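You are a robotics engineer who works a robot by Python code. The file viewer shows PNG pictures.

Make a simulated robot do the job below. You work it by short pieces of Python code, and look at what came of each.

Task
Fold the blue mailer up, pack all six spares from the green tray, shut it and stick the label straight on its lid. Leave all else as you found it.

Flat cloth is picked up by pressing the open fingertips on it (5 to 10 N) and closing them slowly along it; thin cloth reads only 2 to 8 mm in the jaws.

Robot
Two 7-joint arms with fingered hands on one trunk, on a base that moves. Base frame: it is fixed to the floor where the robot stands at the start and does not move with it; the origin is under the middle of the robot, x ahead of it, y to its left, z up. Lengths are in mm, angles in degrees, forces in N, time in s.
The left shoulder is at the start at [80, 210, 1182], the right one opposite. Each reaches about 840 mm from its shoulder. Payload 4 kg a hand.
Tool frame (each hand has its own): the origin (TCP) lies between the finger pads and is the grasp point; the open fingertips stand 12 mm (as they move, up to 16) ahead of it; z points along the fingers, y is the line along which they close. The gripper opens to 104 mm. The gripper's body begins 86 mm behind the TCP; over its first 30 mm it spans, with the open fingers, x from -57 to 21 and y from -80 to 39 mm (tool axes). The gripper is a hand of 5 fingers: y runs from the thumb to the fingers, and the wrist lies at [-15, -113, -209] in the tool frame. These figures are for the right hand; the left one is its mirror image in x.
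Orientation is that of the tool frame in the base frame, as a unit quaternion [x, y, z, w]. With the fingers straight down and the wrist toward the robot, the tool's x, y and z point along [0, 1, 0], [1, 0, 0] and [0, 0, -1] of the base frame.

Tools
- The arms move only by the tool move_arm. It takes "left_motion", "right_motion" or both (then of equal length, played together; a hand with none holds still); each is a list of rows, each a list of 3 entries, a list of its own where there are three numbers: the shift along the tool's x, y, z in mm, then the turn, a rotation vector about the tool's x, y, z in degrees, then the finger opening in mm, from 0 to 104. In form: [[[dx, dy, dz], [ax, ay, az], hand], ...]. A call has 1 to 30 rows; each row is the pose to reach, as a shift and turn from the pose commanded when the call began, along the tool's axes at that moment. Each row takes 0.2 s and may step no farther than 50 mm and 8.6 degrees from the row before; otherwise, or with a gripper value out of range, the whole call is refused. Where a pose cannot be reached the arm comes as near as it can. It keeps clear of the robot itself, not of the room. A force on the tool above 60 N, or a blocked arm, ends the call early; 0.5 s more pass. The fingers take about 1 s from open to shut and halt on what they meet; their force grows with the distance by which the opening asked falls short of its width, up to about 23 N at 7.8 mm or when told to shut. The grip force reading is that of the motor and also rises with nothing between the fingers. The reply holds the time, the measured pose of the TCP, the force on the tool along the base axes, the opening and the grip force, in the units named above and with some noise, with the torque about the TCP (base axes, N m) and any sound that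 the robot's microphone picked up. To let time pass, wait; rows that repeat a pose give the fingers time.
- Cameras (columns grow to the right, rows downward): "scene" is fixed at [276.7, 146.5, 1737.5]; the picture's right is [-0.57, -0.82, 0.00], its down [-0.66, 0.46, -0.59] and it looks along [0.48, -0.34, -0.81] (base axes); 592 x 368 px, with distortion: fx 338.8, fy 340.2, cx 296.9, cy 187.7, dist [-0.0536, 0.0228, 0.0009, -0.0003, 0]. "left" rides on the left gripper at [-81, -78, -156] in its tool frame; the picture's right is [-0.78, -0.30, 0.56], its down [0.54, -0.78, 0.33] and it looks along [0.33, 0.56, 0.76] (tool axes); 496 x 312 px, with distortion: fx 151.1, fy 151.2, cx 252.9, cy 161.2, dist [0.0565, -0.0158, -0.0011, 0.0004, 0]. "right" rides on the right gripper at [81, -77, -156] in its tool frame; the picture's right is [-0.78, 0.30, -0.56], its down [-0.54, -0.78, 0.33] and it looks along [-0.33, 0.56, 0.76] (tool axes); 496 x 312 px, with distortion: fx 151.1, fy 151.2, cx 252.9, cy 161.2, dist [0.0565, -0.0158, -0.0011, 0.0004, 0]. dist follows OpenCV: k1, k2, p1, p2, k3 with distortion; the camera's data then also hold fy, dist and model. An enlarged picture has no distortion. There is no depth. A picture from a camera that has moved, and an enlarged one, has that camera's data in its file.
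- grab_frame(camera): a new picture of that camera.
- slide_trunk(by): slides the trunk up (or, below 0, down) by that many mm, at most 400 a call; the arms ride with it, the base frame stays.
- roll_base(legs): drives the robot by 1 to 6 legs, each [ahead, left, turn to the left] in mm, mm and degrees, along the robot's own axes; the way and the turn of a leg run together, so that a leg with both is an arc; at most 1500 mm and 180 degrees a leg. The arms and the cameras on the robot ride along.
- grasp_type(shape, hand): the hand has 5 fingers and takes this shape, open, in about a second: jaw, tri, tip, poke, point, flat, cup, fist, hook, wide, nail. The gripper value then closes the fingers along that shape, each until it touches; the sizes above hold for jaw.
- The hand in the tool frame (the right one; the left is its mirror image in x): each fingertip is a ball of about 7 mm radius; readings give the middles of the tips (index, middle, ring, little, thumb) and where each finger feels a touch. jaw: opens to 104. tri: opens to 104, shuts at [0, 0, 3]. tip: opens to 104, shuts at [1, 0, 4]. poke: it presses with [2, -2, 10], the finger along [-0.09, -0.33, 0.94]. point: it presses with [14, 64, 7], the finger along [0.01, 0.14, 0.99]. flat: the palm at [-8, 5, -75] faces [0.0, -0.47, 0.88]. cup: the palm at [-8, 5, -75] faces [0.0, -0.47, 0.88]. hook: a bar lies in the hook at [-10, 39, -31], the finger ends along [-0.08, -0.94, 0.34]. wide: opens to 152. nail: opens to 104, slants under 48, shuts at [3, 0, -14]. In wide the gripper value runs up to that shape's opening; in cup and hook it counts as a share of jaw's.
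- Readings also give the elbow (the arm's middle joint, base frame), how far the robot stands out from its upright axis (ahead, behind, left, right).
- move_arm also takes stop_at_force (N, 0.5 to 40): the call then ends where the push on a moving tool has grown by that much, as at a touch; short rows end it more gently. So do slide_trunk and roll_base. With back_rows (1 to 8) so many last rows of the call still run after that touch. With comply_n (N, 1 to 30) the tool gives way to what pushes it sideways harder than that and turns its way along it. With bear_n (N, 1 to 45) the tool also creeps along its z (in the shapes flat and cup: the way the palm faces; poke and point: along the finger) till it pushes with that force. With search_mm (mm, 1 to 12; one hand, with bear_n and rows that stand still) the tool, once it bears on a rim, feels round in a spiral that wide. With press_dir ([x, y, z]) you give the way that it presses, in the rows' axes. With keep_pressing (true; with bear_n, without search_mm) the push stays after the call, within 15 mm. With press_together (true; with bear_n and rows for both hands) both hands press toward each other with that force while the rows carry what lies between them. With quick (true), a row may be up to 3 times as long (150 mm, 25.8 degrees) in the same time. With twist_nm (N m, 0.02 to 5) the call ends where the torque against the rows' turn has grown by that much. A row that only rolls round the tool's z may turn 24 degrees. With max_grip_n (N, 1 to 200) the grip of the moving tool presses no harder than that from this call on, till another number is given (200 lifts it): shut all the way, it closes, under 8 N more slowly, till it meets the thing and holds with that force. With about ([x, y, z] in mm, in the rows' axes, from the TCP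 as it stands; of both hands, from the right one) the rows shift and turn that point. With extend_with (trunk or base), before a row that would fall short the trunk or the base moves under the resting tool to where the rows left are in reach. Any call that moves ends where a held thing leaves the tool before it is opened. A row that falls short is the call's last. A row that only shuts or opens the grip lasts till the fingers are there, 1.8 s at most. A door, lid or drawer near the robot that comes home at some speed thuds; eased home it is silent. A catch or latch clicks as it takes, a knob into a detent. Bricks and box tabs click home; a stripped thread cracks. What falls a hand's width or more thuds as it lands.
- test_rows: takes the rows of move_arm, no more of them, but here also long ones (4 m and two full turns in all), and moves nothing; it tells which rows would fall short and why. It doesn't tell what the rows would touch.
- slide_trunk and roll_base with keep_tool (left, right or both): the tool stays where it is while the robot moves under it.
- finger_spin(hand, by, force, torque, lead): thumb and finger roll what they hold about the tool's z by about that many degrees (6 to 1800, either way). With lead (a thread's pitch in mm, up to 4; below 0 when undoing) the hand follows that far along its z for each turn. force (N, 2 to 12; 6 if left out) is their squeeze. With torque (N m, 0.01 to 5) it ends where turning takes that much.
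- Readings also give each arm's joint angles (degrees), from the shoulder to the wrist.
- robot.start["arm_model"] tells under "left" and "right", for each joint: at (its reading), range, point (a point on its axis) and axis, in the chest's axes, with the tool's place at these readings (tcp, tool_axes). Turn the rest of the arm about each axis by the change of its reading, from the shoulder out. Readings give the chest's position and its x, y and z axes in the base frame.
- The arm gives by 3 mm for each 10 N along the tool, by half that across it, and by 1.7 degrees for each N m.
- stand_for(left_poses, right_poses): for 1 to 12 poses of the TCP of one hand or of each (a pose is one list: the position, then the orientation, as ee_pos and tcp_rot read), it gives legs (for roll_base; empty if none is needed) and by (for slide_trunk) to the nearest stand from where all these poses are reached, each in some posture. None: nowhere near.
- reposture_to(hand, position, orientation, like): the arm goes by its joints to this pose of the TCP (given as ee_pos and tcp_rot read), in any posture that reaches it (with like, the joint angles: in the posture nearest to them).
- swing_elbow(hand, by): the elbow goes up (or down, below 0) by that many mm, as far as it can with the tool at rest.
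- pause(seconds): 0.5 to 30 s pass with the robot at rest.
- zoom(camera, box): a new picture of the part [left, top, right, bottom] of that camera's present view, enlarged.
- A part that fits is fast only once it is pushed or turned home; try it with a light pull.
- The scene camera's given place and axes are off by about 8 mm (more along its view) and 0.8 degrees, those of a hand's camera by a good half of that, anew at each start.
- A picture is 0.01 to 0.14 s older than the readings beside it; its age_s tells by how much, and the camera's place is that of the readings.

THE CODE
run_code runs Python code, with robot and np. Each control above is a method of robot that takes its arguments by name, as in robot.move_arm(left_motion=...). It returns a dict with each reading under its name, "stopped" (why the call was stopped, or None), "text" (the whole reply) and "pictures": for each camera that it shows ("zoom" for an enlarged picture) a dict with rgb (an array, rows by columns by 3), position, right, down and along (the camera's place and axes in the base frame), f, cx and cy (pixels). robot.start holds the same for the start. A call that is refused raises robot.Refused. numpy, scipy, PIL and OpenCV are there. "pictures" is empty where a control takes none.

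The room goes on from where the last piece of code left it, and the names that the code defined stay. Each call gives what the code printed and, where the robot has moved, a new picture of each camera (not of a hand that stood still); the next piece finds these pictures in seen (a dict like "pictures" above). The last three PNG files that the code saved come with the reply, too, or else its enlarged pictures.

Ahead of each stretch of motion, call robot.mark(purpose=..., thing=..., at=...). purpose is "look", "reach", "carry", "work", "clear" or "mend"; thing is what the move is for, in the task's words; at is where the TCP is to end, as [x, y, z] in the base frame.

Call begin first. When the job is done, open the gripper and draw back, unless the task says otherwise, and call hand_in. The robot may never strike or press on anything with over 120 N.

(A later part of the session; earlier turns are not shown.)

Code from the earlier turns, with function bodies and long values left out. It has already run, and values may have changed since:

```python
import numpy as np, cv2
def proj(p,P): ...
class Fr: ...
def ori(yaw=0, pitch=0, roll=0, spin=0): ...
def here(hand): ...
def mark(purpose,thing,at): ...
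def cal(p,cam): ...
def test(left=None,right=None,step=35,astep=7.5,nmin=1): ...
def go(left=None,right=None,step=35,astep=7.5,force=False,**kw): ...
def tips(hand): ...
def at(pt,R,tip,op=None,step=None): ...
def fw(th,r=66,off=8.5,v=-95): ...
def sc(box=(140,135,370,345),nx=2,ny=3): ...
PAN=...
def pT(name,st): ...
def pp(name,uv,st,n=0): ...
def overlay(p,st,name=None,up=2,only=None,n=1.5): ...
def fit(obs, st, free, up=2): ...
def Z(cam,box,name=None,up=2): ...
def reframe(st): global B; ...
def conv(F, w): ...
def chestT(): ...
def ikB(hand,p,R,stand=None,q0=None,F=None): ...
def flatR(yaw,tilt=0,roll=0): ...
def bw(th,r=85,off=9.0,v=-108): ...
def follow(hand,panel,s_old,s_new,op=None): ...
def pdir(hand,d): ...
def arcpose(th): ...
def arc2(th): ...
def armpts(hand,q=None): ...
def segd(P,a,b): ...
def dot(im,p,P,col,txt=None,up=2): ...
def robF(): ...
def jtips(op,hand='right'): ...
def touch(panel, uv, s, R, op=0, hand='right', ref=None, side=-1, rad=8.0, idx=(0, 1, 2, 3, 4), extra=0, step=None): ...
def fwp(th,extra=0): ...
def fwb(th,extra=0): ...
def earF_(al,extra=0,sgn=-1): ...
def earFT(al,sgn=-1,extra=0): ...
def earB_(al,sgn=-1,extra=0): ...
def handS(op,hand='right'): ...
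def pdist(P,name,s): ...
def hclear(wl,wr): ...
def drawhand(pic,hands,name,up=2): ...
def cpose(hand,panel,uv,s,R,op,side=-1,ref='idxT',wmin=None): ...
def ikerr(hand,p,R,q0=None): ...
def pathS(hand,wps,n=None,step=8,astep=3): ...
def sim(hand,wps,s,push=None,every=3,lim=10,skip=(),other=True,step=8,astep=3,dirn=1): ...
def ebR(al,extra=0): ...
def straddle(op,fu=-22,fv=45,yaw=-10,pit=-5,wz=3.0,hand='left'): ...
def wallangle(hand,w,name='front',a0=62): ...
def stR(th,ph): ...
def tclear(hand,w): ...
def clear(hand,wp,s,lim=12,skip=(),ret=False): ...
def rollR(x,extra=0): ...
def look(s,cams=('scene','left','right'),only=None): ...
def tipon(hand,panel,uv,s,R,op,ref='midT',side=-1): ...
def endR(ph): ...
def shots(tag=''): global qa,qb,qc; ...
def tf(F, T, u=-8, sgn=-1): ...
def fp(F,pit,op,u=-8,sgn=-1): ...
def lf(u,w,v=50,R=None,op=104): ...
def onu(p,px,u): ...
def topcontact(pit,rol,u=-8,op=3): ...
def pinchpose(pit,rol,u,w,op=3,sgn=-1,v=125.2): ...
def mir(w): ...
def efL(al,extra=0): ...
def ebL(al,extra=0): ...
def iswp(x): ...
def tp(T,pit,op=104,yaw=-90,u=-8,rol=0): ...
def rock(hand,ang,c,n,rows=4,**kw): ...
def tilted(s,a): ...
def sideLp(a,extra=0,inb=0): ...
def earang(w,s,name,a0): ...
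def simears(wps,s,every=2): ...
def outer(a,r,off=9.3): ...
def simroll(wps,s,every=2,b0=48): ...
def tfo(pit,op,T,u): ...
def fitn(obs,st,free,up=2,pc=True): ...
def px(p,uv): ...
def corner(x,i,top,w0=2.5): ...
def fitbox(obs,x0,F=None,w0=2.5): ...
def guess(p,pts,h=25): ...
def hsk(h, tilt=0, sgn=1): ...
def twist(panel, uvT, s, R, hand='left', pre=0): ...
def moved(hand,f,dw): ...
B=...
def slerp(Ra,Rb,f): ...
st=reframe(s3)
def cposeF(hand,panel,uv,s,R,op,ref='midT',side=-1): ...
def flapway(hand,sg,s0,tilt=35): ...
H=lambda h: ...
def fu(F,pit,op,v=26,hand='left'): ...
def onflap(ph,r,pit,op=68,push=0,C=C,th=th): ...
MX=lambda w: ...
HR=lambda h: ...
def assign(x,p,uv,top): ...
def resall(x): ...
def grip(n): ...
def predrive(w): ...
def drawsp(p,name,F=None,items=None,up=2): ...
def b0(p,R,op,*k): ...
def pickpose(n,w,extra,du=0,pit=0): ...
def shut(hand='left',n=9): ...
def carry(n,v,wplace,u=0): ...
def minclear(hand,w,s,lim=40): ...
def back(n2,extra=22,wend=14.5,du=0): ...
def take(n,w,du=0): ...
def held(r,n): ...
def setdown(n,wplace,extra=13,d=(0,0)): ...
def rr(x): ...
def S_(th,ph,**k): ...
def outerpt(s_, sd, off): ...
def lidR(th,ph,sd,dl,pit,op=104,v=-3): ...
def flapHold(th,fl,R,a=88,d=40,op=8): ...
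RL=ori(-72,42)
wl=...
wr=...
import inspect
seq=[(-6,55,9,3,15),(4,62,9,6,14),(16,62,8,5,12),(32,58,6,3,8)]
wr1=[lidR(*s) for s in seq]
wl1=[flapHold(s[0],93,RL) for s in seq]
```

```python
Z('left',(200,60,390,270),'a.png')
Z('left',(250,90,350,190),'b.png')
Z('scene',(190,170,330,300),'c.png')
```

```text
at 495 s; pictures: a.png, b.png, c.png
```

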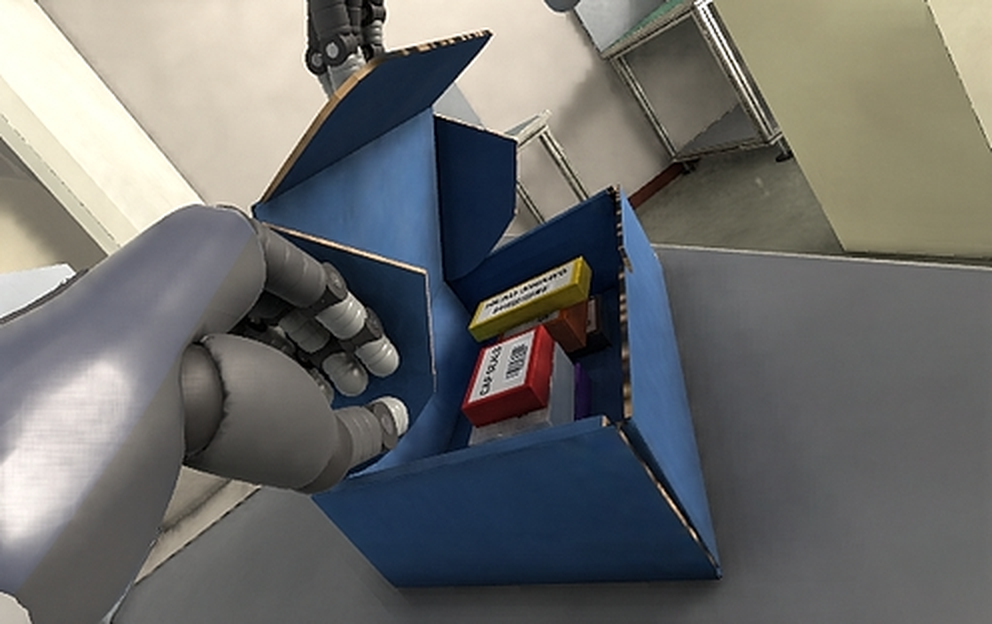

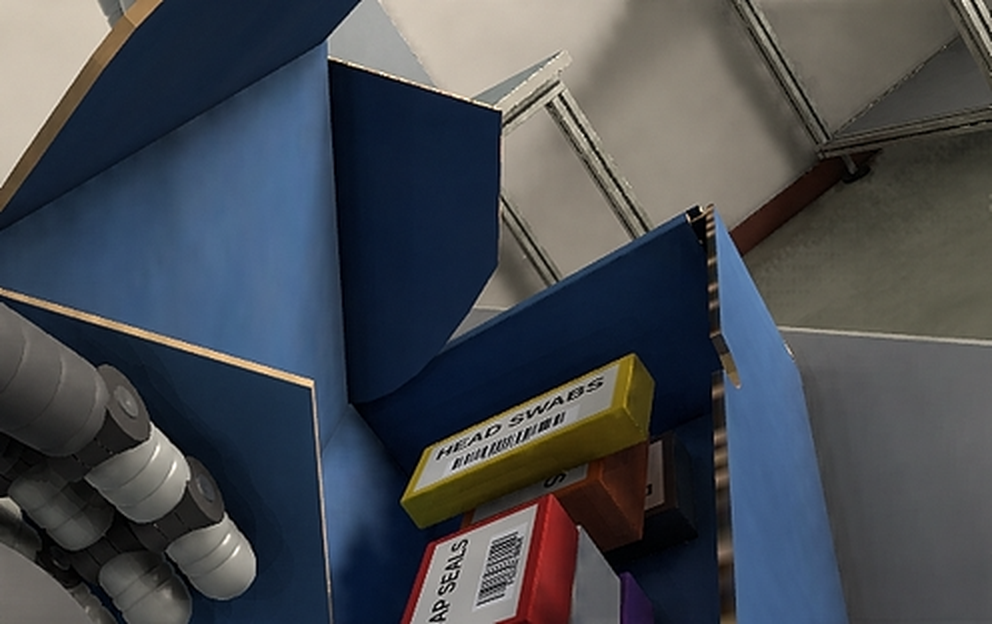

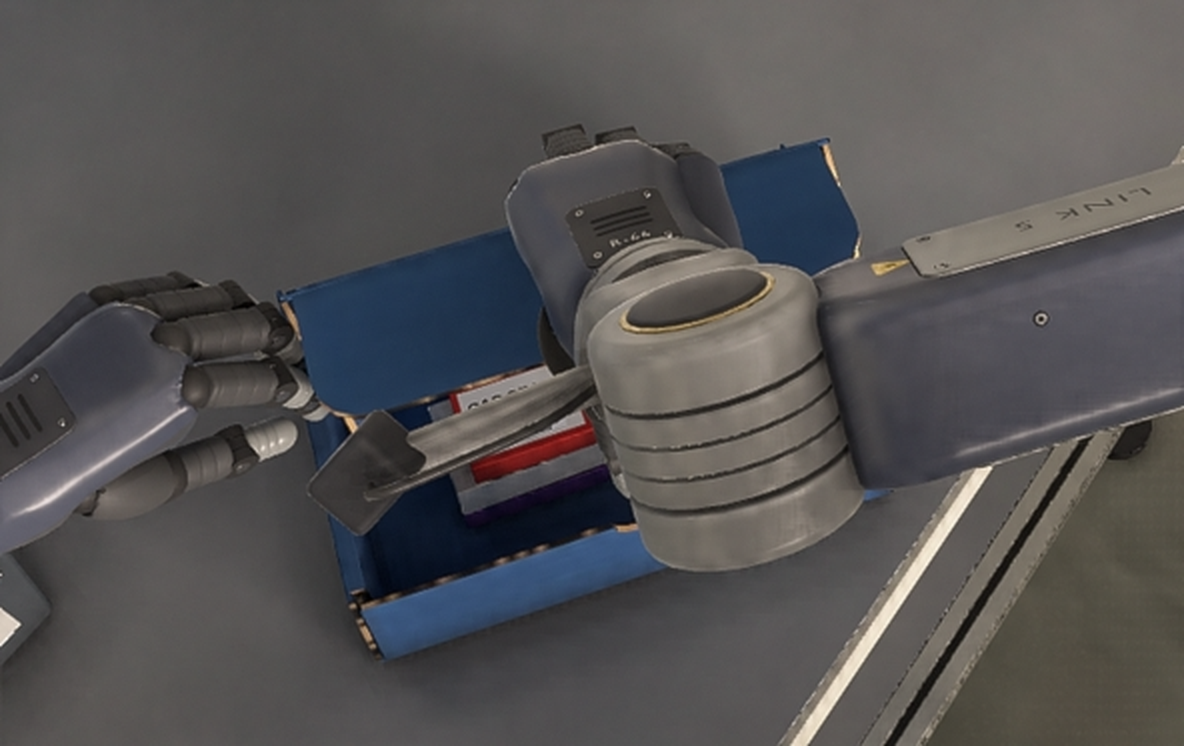

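```python
for k in ('base','front','back','lid','tuck','flL','flR'):
    print(k,PAN[k])
print(S_(32,58))
print(outerpt(S_(32,58),6,0))
print(np.round(jtips(104,'right'),1)); print(np.round(jtips(50,'right'),1))
for k,v in handS(50,'right').items() if isinstance(handS(50,'right'),dict) else enumerate(handS(50,'right')): print(k,v)
```

```text
23910e+01 -3.74879961e+01]
 [ 7.80000000e+00  3.51380696e+01 -3.25084762e+01]
 [ 7.60000000e+00  3.49537482e+01 -2.75289564e+01]
 [ 7.40000000e+00  3.47694268e+01 -2.25494366e+01]
 [ 7.20000000e+00  3.45851053e+01 -1.75699167e+01]
 [ 7.00000000e+00  3.44007839e+01 -1.25903969e+01]
 [ 6.75000000e+00  3.38005879e+01 -8.56298996e+00]
 [ 6.50000000e+00  3.32003920e+01 -4.53558305e+00]
 [ 6.25000000e+00  3.26001960e+01 -5.08176139e-01]
 [ 6.00000000e+00  3.20000000e+01  3.51923077e+00]
 [-1.00000000e+01  2.20000000e+01 -7.80000000e+01]
 [-1.00000000e+01  2.49380556e+01 -7.23261706e+01]
 [-1.00000000e+01  2.78761111e+01 -6.66523413e+01]
 [-1.00000000e+01  3.08141667e+01 -6.09785119e+01]
 [-1.00000000e+01  3.37522223e+01 -5.53046826e+01]
 [-1.00000000e+01  3.66902779e+01 -4.96308532e+01]
 [-1.00000000e+01  3.96283334e+01 -4.39570239e+01]
 [-1.00000000e+01  4.25663890e+01 -3.82831945e+01]
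 [-1.02000000e+01  4.19820676e+01 -3.31241548e+01]
 [-1.04000000e+01  4.13977462e+01 -2.79651151e+01]
 [-1.06000000e+01  4.08134248e+01 -2.28060755e+01]
 [-1.08000000e+01  4.02291034e+01 -1.76470358e+01]
 [-1.10000000e+01  3.96447820e+01 -1.24879961e+01]
 [-1.10000000e+01  3.77335865e+01 -8.36599706e+00]
 [-1.10000000e+01  3.58223910e+01 -4.24399804e+00]
 [-1.10000000e+01  3.39111955e+01 -1.21999020e-01]
 [-1.10000000e+01  3.20000000e+01  4.00000000e+00]
 [-2.80000000e+01  1.90000000e+01 -7.70000000e+01]
 [-2.80000000e+01  2.17457129e+01 -7.16265136e+01]
 [-2.80000000e+01  2.44914258e+01 -6.62530272e+01]
 [-2.80000000e+01  2.72371387e+01 -6.08795408e+01]
 [-2.80000000e+01  2.99828515e+01 -5.55060545e+01]
 [-2.80000000e+01  3.27285644e+01 -5.01325681e+01]
 [-2.80000000e+01  3.54742773e+01 -4.47590817e+01]
 [-2.80000000e+01  3.82199902e+01 -3.93855953e+01]
 [-2.78897599e+01  3.79459089e+01 -3.45163155e+01]
 [-2.77795198e+01  3.76718275e+01 -2.96470358e+01]
 [-2.76692798e+01  3.73977462e+01 -2.47777560e+01]
 [-2.75590397e+01  3.71236649e+01 -1.99084762e+01]
 [-2.74487996e+01  3.68495835e+01 -1.50391965e+01]
 [-2.74567920e+01  3.58871877e+01 -1.12793974e+01]
 [-2.74647844e+01  3.49247918e+01 -7.51959824e+00]
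 [-2.74727768e+01  3.39623959e+01 -3.75979912e+00]
 [-2.74807692e+01  3.30000000e+01  0.00000000e+00]
 [-4.60000000e+01  1.20000000e+01 -8.00000000e+01]
 [-4.58333333e+01  1.50130655e+01 -7.48227993e+01]
 [-4.56666667e+01  1.80261310e+01 -6.96455986e+01]
 [-4.55000000e+01  2.10391965e+01 -6.44683978e+01]
 [-4.53333333e+01  2.40522620e+01 -5.92911971e+01]
 [-4.51666667e+01  2.70653275e+01 -5.41139964e+01]
 [-4.50000000e+01  3.00783929e+01 -4.89367957e+01]
 [-4.46897599e+01  3.06247918e+01 -4.51367957e+01]
 [-4.43795198e+01  3.11711906e+01 -4.13367957e+01]
 [-4.40692798e+01  3.17175894e+01 -3.75367957e+01]
 [-4.37590397e+01  3.22639882e+01 -3.37367957e+01]
 [-4.34487996e+01  3.28103871e+01 -2.99367957e+01]
 [-4.32067920e+01  3.27568288e+01 -2.62939429e+01]
 [-4.29647844e+01  3.27032705e+01 -2.26510902e+01]
 [-4.27227768e+01  3.26497122e+01 -1.90082374e+01]
 [-4.24807692e+01  3.25961538e+01 -1.53653846e+01]
 [ 9.00000000e+00 -3.20000000e+01 -9.80000000e+01]
 [ 8.14959987e+00 -3.40130655e+01 -9.04487996e+01]
 [ 7.29919974e+00 -3.60261310e+01 -8.28975992e+01]
 [ 6.44879961e+00 -3.80391965e+01 -7.53463988e+01]
 [ 5.44879961e+00 -3.92018618e+01 -6.74959987e+01]
 [ 4.44879961e+00 -4.03645272e+01 -5.96455986e+01]
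 [ 3.44879961e+00 -4.15271926e+01 -5.17951984e+01]
 [ 3.04066634e+00 -4.09654581e+01 -4.59618651e+01]
 [ 2.63253307e+00 -4.04037237e+01 -4.01285318e+01]
 [ 2.22439980e+00 -3.98419892e+01 -3.42951984e+01]
 [ 1.81626654e+00 -3.92802548e+01 -2.84618651e+01]
 [ 1.40813327e+00 -3.87185203e+01 -2.26285318e+01]
 [ 1.00000000e+00 -3.81567859e+01 -1.67951984e+01]
 [ 7.50000000e-01 -3.68675894e+01 -1.19665911e+01]
 [ 5.00000000e-01 -3.55783929e+01 -7.13798383e+00]
 [ 2.50000000e-01 -3.42891965e+01 -2.30937653e+00]
 [ 0.00000000e+00 -3.30000000e+01  2.51923077e+00]
 [ 6.00000000e+00  8.00000000e+00 -8.40000000e+01]
 [ 5.00000000e+00  5.00000000e-01 -8.90000000e+01]
 [ 4.00000000e+00 -7.00000000e+00 -9.40000000e+01]
 [ 3.00000000e+00 -1.45000000e+01 -9.90000000e+01]
 [ 2.00000000e+00 -2.20000000e+01 -1.04000000e+02]
 [-3.33333333e-01 -2.96666667e+01 -1.10000000e+02]
 [-2.66666667e+00 -3.73333333e+01 -1.16000000e+02]
 [-5.00000000e+00 -4.50000000e+01 -1.22000000e+02]
 [-1.80000000e+01  1.20000000e+01 -8.60000000e+01]
 [-1.80000000e+01  4.00000000e+00 -9.10000000e+01]
 [-1.80000000e+01 -4.00000000e+00 -9.60000000e+01]
 [-1.80000000e+01 -1.20000000e+01 -1.01000000e+02]
 [-1.80000000e+01 -2.00000000e+01 -1.06000000e+02]
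 [-1.70000000e+01 -2.83333333e+01 -1.11333333e+02]
 [-1.60000000e+01 -3.66666667e+01 -1.16666667e+02]
 [-1.50000000e+01 -4.50000000e+01 -1.22000000e+02]
 [-4.30000000e+01  5.00000000e+00 -8.60000000e+01]
 [-4.20000000e+01 -4.00000000e-01 -9.00000000e+01]
 [-4.10000000e+01 -5.80000000e+00 -9.40000000e+01]
 [-4.00000000e+01 -1.12000000e+01 -9.80000000e+01]
 [-3.90000000e+01 -1.66000000e+01 -1.02000000e+02]
 [-3.80000000e+01 -2.20000000e+01 -1.06000000e+02]
 [-3.40000000e+01 -2.96666667e+01 -1.11333333e+02]
 [-3.00000000e+01 -3.73333333e+01 -1.16666667e+02]
 [-2.60000000e+01 -4.50000000e+01 -1.22000000e+02]
 [-1.50000000e+01 -6.60000000e+01 -1.48000000e+02]
 [-1.50000000e+01 -7.77500000e+01 -1.63250000e+02]
 [-1.50000000e+01 -8.95000000e+01 -1.78500000e+02]
 [-1.50000000e+01 -1.01250000e+02 -1.93750000e+02]
 [-1.50000000e+01 -1.13000000e+02 -2.09000000e+02]
 [ 4.00000000e+01 -8.00000000e+01 -1.70000000e+02]
 [ 4.73333333e+01 -8.06666667e+01 -1.69333333e+02]
 [ 5.46666667e+01 -8.13333333e+01 -1.68666667e+02]
 [ 6.20000000e+01 -8.20000000e+01 -1.68000000e+02]
 [ 6.93333333e+01 -8.26666667e+01 -1.67333333e+02]
 [ 7.66666667e+01 -8.33333333e+01 -1.66666667e+02]
 [ 8.40000000e+01 -8.40000000e+01 -1.66000000e+02]]
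1 [12.         11.5        11.         10.5        10.          9.5
  9.          8.8         8.6         8.4         8.2         8.
  7.825       7.65        7.475       7.3        12.         11.57142857
 11.14285714 10.71428571 10.28571429  9.85714286  9.42857143  9.
  8.8         8.6         8.4         8.2         8.          7.825
  7.65        7.475       7.3        11.         10.71428571 10.42857143
 10.14285714  9.85714286  9.57142857  9.28571429  9.          8.8
  8.6         8.4         8.2         8.          7.8         7.6
  7.4         7.2        11.         10.5        10.          9.5
  9.          8.5         8.          7.9         7.8         7.7
  7.6         7.5         7.375       7.25        7.125       7.
 14.         14.66666667 15.33333333 16.         14.33333333 12.66666667
 11.         10.75       10.5        10.25       10.          9.75
  9.5         9.075       8.65        8.225       7.8        16.
 17.         18.         19.         20.         21.33333333 22.66666667
 24.         16.         17.         18.         19.         20.
 21.33333333 22.66666667 24.         14.         14.8        15.6
 16.4        17.2        18.         19.33333333 20.66666667 22.
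 38.         40.         42.         44.         46.         14.
 16.         18.         20.         22.         24.         26.        ]
2 ['idx0' 'idx0' 'idx0' 'idx0' 'idx0' 'idx0' 'idx0' 'idx1' 'idx1' 'idx1'
 'idx1' 'idx1' 'idx2' 'idx2' 'idx2' 'idxT' 'mid0' 'mid0' 'mid0' 'mid0'
 'mid0' 'mid0' 'mid0' 'mid0' 'mid1' 'mid1' 'mid1' 'mid1' 'mid1' 'mid2'
 'mid2' 'mid2' 'midT' 'rng0' 'rng0' 'rng0' 'rng0' 'rng0' 'rng0' 'rng0'
 'rng0' 'rng1' 'rng1' 'rng1' 'rng1' 'rng1' 'rng2' 'rng2' 'rng2' 'rngT'
 'lit0' 'lit0' 'lit0' 'lit0' 'lit0' 'lit0' 'lit0' 'lit1' 'lit1' 'lit1'
 'lit1' 'lit1' 'lit2' 'lit2' 'lit2' 'litT' 'thb0' 'thb0' 'thb0' 'thb0'
 'thb1' 'thb1' 'thb1' 'thb2' 'thb2' 'thb2' 'thb2' 'thb2' 'thb2' 'thb3'
 'thb3' 'thb3' 'thbT' 'pa10' 'pa10' 'pa10' 'pa10' 'pa10' 'pa11' 'pa11'
 'pa1T' 'pa20' 'pa20' 'pa20' 'pa20' 'pa20' 'pa21' 'pa21' 'pa2T' 'pa30'
 'pa30' 'pa30' 'pa30' 'pa30' 'pa30' 'pa31' 'pa31' 'pa3T' 'cuf0' 'cuf0'
 'cuf0' 'cuf0' 'cufT' 'cam0' 'cam0' 'cam0' 'cam0' 'cam0' 'cam0' 'camT']
at 495 s; pictures: none, as the robot has not moved
```

```python
np.set_printoptions(suppress=True,precision=1,linewidth=200)
for k in ('base','front','back','lid','tuck','flL','flR'):
    print(k,PAN[k])
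print(S_(32,58))
print(outerpt(S_(32,58),6,0))
print(np.round(jtips(104,'right'),1).tolist()); print(np.round(jtips(50,'right'),1).tolist())
```

```text
base (None, None, None, [(-81.3, -128.5), (-81.3, 128.5), (81.3, 128.5), (81.3, -128.5)])
front ('base', (-81.3, 0), (-1, 0), [(-81.3, -125), (-156.4, -125), (-156.4, -10), (-149, -7), (-146, 0), (-149, 7), (-156.4, 10), (-156.4, 125), (-81.3, 125)])
back ('base', (81.3, 0), (1, 0), [(81.3, -125), (156.4, -125), (156.4, 125), (81.3, 125)])
lid ('back', (156.4, 0), (1, 0), [(156.4, -117), (316, -117), (316, 117), (156.4, 117)])
tuck ('lid', (316, 0), (1, 0), [(316, -112.5), (368, -112.5), (380, -108), (385, -96), (385, 96), (380, 108), (368, 112.5), (316, 112.5)])
flL ('lid', (0, 117), (0, 1), [(159.5, 117), (161.5, 127), (167, 138), (176, 149), (199, 166.5), (226.5, 183), (286, 183), (309.5, 117)])
flR ('lid', (0, -117), (0, -1), [(159.5, -117), (161.5, -127), (167, -138), (176, -149), (199, -166.5), (226.5, -183), (286, -183), (309.5, -117)])
{'front': 86.8, 'back': 85.8, 'ebL': 90, 'ebR': 90, 'lid': 36.2, 'efL': 90, 'efR': 90, 'sideR': 90, 'spR': 90, 'inR': 90, 'sideL': 90, 'spL': 90, 'inL': 90, 'flL': 74, 'tuck': 58, 'flR': 84}
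[ -3.8   0.  211.7]
[[6.0, 59.0, 3.0], [-11.0, 59.0, 4.0], [-28.0, 60.0, 0.0], [-43.0, 57.0, -19.0], [0.0, -60.0, 2.0]]
[[6.0, 32.0, 3.5], [-11.0, 32.0, 4.0], [-27.5, 33.0, 0.0], [-42.5, 32.6, -15.4], [0.0, -33.0, 2.5]]
at 495 s; pictures: none, as the robot has not moved
```

```python
pa=Z('left',(200,60,390,270),'a.png')
pb=Z('right',(120,90,330,260),'b.png')
pc=Z('scene',(190,170,330,300),'c.png')
s=S_(32,50,flL=95,flR=86)
overlay(pa,s,'a.png',n=0);overlay(pb,s,'b.png',n=0);overlay(pc,s,'c.png',n=0)
```

```text
at 495 s; pictures: a.png, b.png, c.png
```

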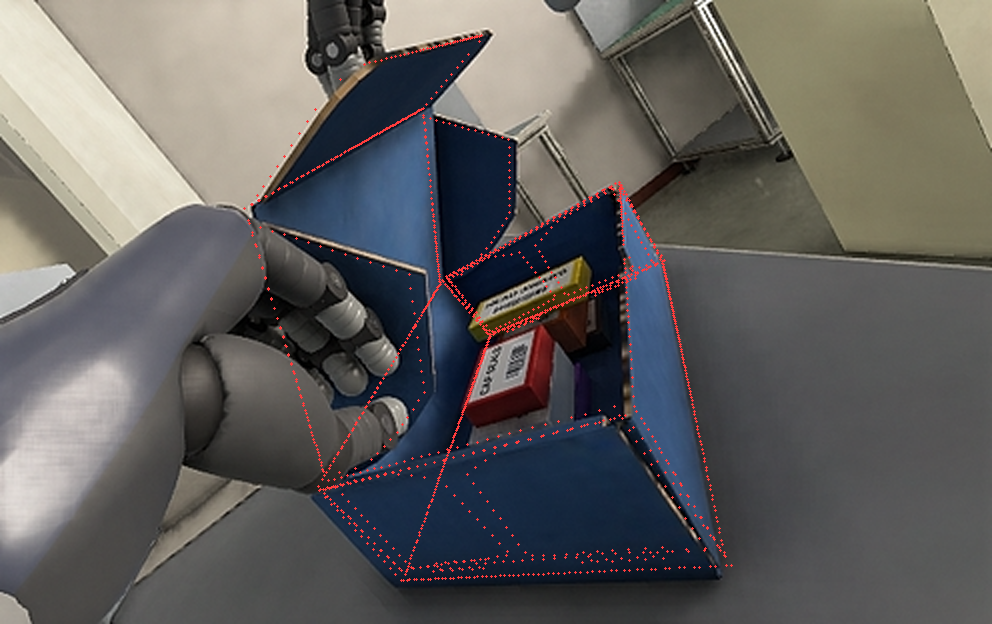

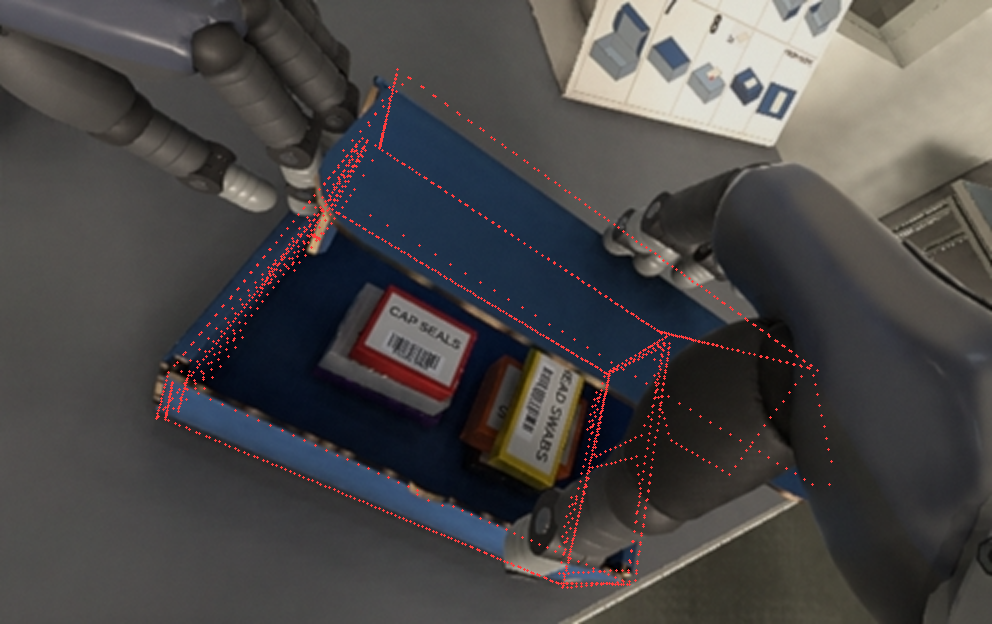

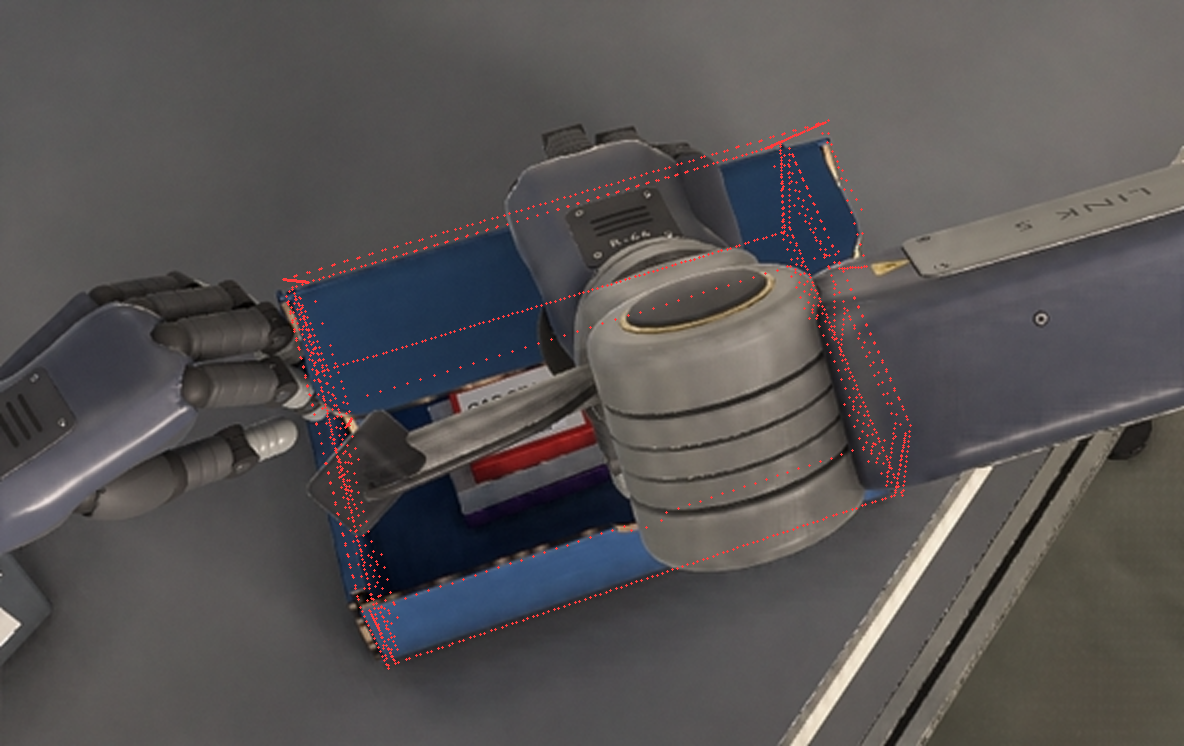

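```python
obs=[(pa,(433,110),'lid',(316,-117),0),(pa,(253,207),'lid',(316,117),0),(pa,(517,140),'flR',(286,-183),0),(pa,(516,213),'flR',(226.5,-183),0),
(pa,(426,271),'flL',(286,183),0),(pa,(436,388),'flL',(226.5,183),0),(pa,(490,33),'tuck',(380,-108),0),(pa,(621,189),'front',(-156.4,-125),0),(pa,(628,420),'front',(-156.4,125),0),
(pa,(720,577),'base',(-81.3,128.5),0),(pa,(392,585),'base',(81.3,128.5),0),
(pb,(378,77),'lid',(316,117),0),(pb,(313,252),'flL',(286,183),0),(pb,(168,376),'front',(-156.4,125),0),
(pc,(281,294),'lid',(316,117),0),(pc,(828,140),'lid',(316,-117),0),(pc,(362,605),'front',(-156.4,125),0),(pc,(383,658),'base',(-81.3,128.5),0)]
res=fitn(obs,s,['back','lid','tuck','front','flL','flR'])
print(res)
```

```text
{'back': 91.6, 'lid': 31.9, 'tuck': 47.2, 'front': 85.6, 'flL': 101.7, 'flR': 84.7} off [[-4.4, -3.0, 0.9], [-3.3, -2.1, -1.6], [-5.3, -0.7, 1.1]] res [3.6 0.2 0.5 0.2 0.3 0.3 1.5 3.2 0.8 0.6 3.  0.2 0.3 0.4 1.5 1.1 0.5 0.8]
{'front': 85.6, 'back': 91.6, 'ebL': 90, 'ebR': 90, 'lid': 31.9, 'efL': 90, 'efR': 90, 'sideR': 90, 'spR': 90, 'inR': 90, 'sideL': 90, 'spL': 90, 'inL': 90, 'flL': 101.7, 'tuck': 47.2, 'flR': 84.7}
at 495 s; pictures: none, as the robot has not moved
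```

```python
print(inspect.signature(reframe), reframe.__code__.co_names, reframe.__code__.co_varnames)
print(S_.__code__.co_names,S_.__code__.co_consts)
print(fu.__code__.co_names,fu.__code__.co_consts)
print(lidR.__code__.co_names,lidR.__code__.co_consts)
print(B.__dict__)
print([ (j['range']) for j in robot.start['arm_model']['right']['joints']] if 'joints' in robot.start['arm_model']['right'] else robot.start['arm_model']['right'].keys())
# cross-check: right tips in the left camera's zoom
T=tips('right')
print([np.round(np.array(proj(pa,B.w(t)))*2,0) for t in T])
pz=Z('left',(220,20,340,120),'a.png')
print([np.round(np.array(proj(pz,B.w(t)))*2,0) for t in T])
```

```text
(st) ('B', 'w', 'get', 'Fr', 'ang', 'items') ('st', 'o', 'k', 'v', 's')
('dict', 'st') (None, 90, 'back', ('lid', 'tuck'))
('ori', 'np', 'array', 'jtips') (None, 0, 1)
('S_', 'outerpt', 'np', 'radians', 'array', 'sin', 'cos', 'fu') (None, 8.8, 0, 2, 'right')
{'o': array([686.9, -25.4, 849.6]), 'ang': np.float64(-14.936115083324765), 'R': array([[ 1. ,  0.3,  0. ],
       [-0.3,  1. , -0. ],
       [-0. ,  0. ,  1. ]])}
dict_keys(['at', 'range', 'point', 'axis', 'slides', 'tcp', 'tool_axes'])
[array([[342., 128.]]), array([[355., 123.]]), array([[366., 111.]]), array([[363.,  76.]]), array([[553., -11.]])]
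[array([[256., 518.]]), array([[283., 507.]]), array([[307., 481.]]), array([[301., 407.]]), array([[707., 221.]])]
at 495 s; pictures: a.png
```

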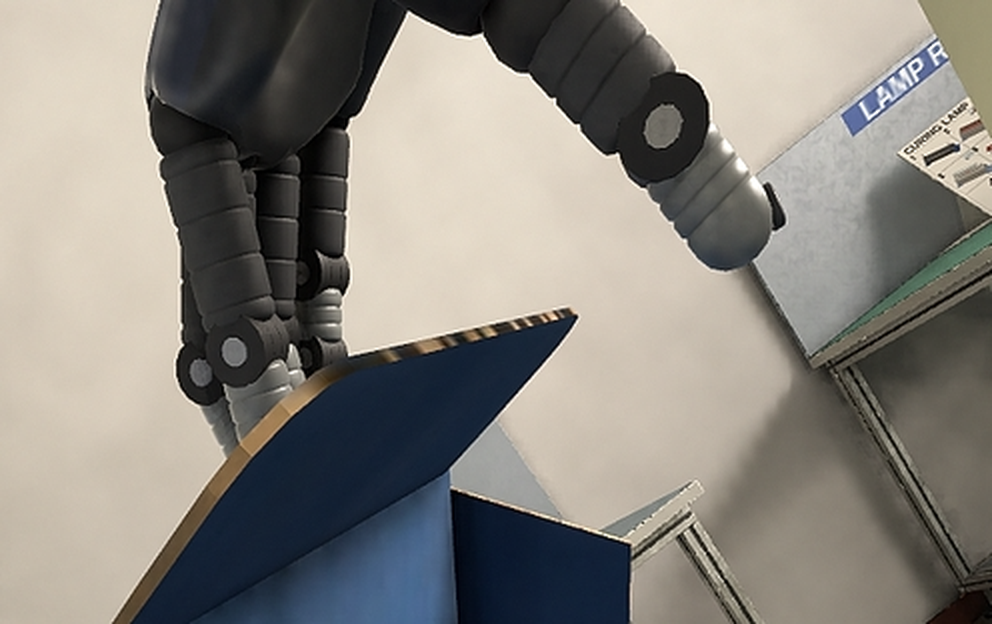

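```python
Bprev=B
B=Fr(B.w([5.5,2,0]),B.ang)
st.update(front=85.6,back=91.0,lid=32.5,tuck=47,flL=90,flR=86)
print(B.__dict__)
print(robot.start['arm_model']['right']['range'])
Hh=np.array([80.0,78.0])
def geo(th,ph,s,r,dn=9.0):
    t=np.radians(th); a=np.radians(th+ph)
    C=Hh+159.6*np.array([-np.sin(t),np.cos(t)])
    F=C+s*np.array([np.sin(t),-np.cos(t)])+dn*np.array([np.cos(t),np.sin(t)])
    d=np.array([-np.sin(a),np.cos(a)]); n=np.array([np.cos(a),np.sin(a)])
    return F,C+r*d+9.3*n,C+69*d,C
def wF(F,pit,op,v=0,hand='right'):
    R=ori(0,pit); j=jtips(op,hand)[1].copy(); j[0]=0
    return (np.array([F[0],v,F[1]])-R@j,R,op)
def grip(th,ph,s,r,v=0,dop=0):
    F,Th,T,C=geo(th,ph,s,r); d=F-Th
    op=np.linalg.norm(d)-15+dop; pit=np.degrees(np.arctan2(d[1],d[0]))-1.3
    return wF(F,pit,op,v)
print(here('right')[0],tips('right')[1])
wr2=[wF(geo(45,47,4,48,10.5)[0],6,104,5),wF(geo(57,47,15,48)[0],2,92,3),wF(geo(59,47,19,48)[0],3,68,1),grip(59,52,20,48),grip(59,70,20,48),grip(59,88,20,48),grip(60,104,20,48)]
for w in wr2:
    Tt=w[0]+(w[1]@jtips(w[2],'right').T).T
    print(np.round(w[0],1),round(np.degrees(np.arctan2(w[1][2,1],w[1][0,1])),1),round(w[2],1),'F',Tt[1],'Th',Tt[4])
print(geo(57,47,15,48)[2],geo(59,47,15,48)[2],geo(60,104,20,48)[2])
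print(test(right=wr2,step=15,astep=5))
for w,(th,ph) in zip(wr2,[(45,47),(57,47),(59,47),(59,52),(59,70),(59,88),(60,104)]):
    print(th,ph); print(clear('right',w,S_(th,ph),lim=5,ret=True))
```

```text
{'o': array([692.7, -24.9, 849.6]), 'ang': np.float64(-14.936115083324765), 'R': array([[ 1. ,  0.3,  0. ],
       [-0.3,  1. , -0. ],
       [-0. ,  0. ,  1. ]])}
[[-107.0, 107.0], [-66.0, 124.0], [-147.0, 147.0], [2.0, 147.0], [-164.0, 164.0], [-115.0, 115.0], [-172.0, 172.0]]
[-67.    7.2 215.1] [ -5.5  -4.5 222.7]
[-81.7   5.  193.3] 6.0 104 F [-22.6  -6.  195.5] Th [-141.2    5.   185. ]
[-89.5   3.  166.5] 2.0 92 F [-36.4  -8.  164.3] Th [-143.4    3.   162.5]
[-77.   1. 160.] 3.0 68 F [-35.9 -10.  158.1] Th [-118.9    1.   155.4]
[-69.8   0.  159.5] 3.6 55.2 F [-35.  -11.  157.6] Th [-105.2    0.   154.8]
[-68.3   0.  152.1] 16.1 53.1 F [-35.  -11.  157.6] Th [-100.8    0.   140.1]
[-64.8   0.  145.7] 29.0 49.6 F [-35.  -11.  157.6] Th [-92.2   0.  127.6]
[-61.2   0.  138.7] 41.9 45.4 F [-36.4 -11.  155.6] Th [-82.3   0.  116.3]
[-120.8  148.2] [-123.1  141.2] [-77.2  91.5]
(True, '13 rows: every row is in reach')
45 47
{'lid': (2.7, 'midT', [313.0, -6.0], -1), 'tuck': (3.1, 'midT', [316.0, -6.0], -1)}
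57 47
{'lid': (1.4, 'midT', [302.0, -8.0], -1)}
59 47
{'lid': (1.4, 'midT', [298.0, -10.0], -1), 'tuck': (4.6, 'thbT', [377.0, 1.0], -1)}
59 52
{'lid': (1.4, 'midT', [297.0, -11.0], -1), 'tuck': (4.3, 'thbT', [363.0, 0.0], -1)}
59 70
{'lid': (1.4, 'midT', [297.0, -11.0], -1), 'tuck': (3.9, 'thbT', [362.0, 0.0], -1)}
59 88
{'lid': (1.4, 'midT', [297.0, -11.0], -1), 'tuck': (3.4, 'thbT', [361.0, 0.0], -1)}
60 104
{'lid': (1.4, 'midT', [297.0, -11.0], -1), 'tuck': (2.8, 'thbT', [361.0, 0.0], -1)}
at 495 s; pictures: scene
```

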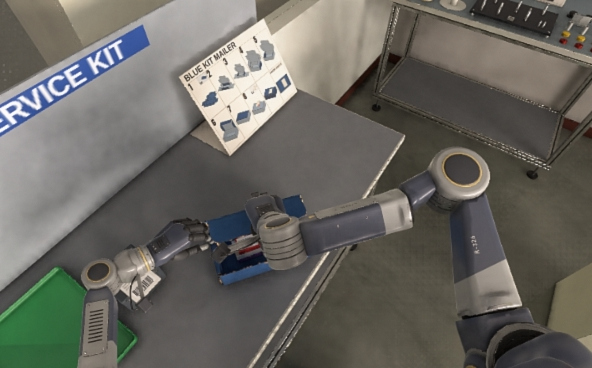

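```python
wr2=[wF(geo(45,47,4,48,10.0)[0],5,104,5),wF(geo(57,47,15,48,8)[0],0,92,3),wF(geo(59,47,19,48,8)[0],0,68,1),grip(59,54,20,48)]
p40=flapHold(40,93,RL)
wl2=[(p40[0]+np.array([-5,4,0]),RL,8),(np.array([-30,165,122.]),RL,12),(np.array([-36,178,124.]),RL,18),(np.array([-38,182,125.]),RL,20)]
print(test(left=wl2,right=wr2,step=14,astep=5))
mark('work','mailer lid and tuck flap',wr2[-1][0])
r=go(left=wl2,right=wr2,step=14,astep=5)
print(tips('right'))
look(S_(59,54))
```

```text
(True, '6 rows: every row is in reach')
t=497.4 stopped=None
 left: p=[-39.3, 182.9, 123.9] F=[0.5, -0.3, -0.6] gap=18.0 grip=0.0 q=[59, 53, -69, 62, 127, -75, -89] elb=[-397.0, 401.0, 203.0]
 right: p=[-72.2, 0.7, 155.4] F=[0.0, 0.0, 1.5] gap=94.8 grip=5.4 q=[12, 93, -99, 95, 51, -78, 91] elb=[-221.0, -312.0, 408.0]
  | right_touch: [[5.9, 45.9, 10.4], -, -, -, [0.9, -45.6, 11.0]]
  | left joints allow a turn about the tool's z of: [90.0, -60.0]
  | right joints allow a turn about the tool's z of: [130.0, -180.0]
[[ -22.3    7.3  154. ]
 [ -18.5   -9.6  153.5]
 [ -23.1  -26.4  158.4]
 [ -24.5  -40.6  173.9]
 [-119.8    1.4  147.4]]
at 497 s; pictures: scene, right, left, s.png, l.png, r.png
```

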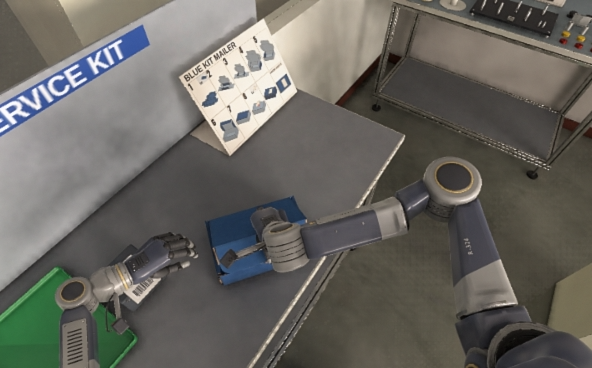

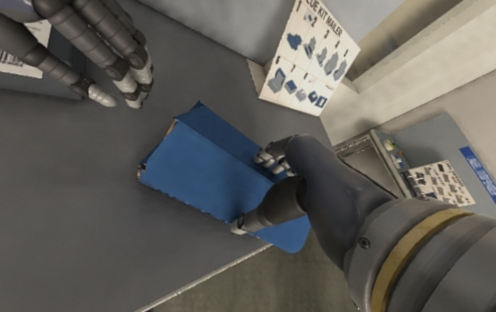

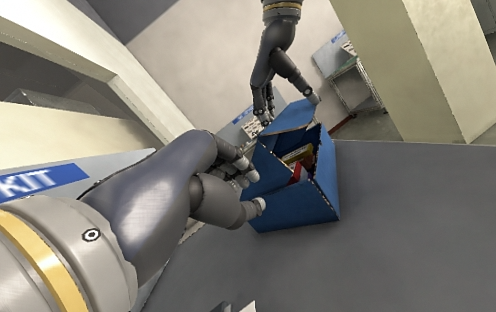

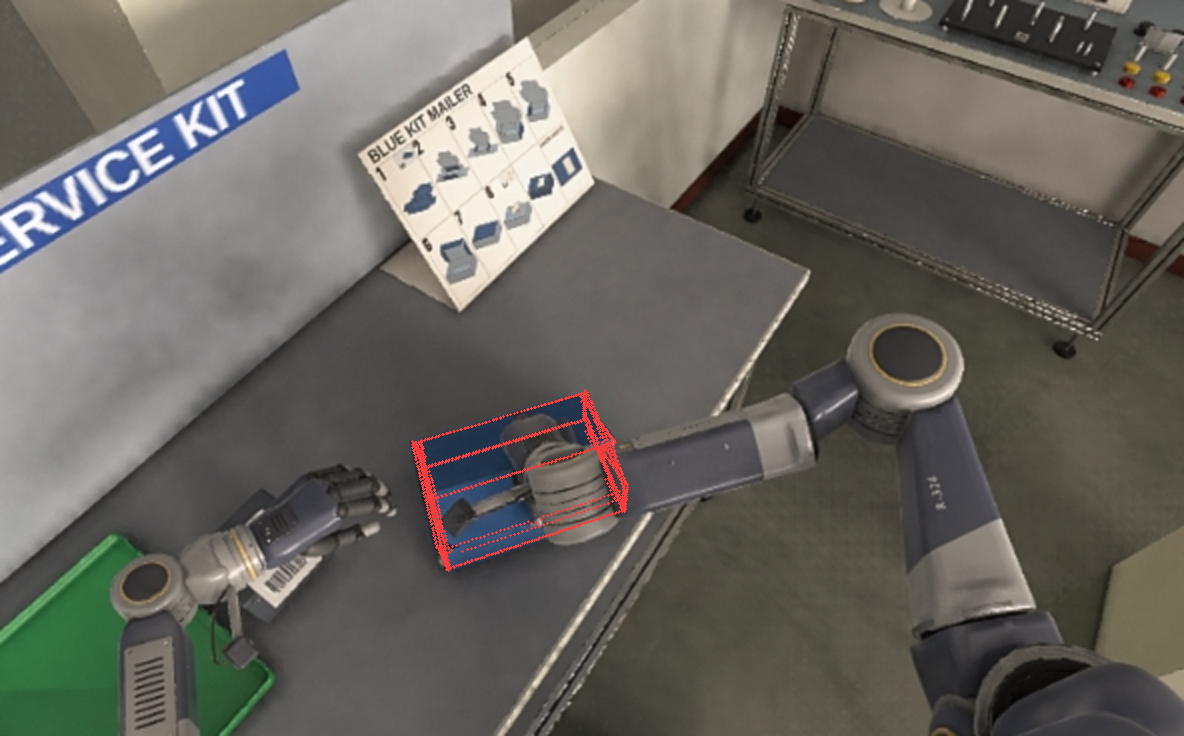

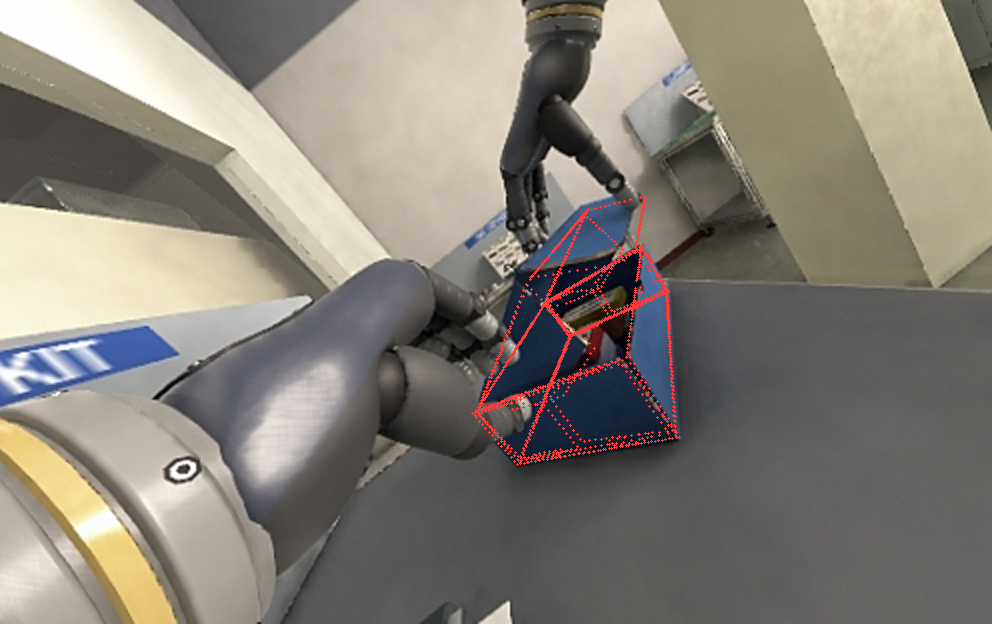

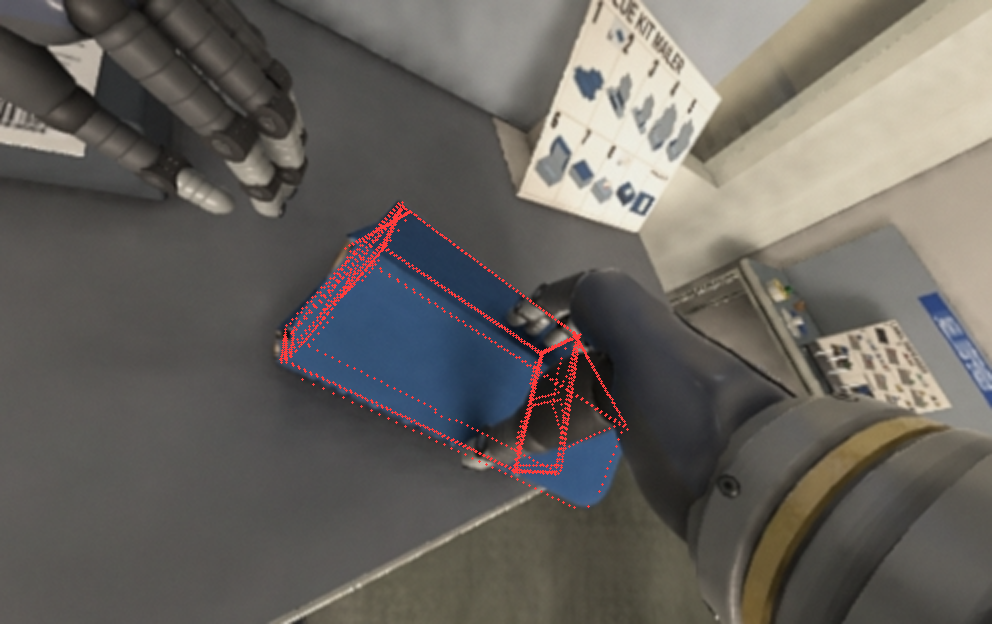

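```python
g=robot.grab_frame(camera='left')
print([k for k in g.keys()]); print(g['text'][:1500])
pa=Z('left',(230,70,360,240),'a.png')
pb=Z('left',(245,85,335,150),'b.png')
pc=Z('right',(120,90,330,260),'c.png')
overlay(pa,S_(59,50),'a.png',n=0)
```

```text
['stopped', 'text', 'taken', 'pictures']
taken
at 497 s; pictures: b.png, c.png, a.png
```

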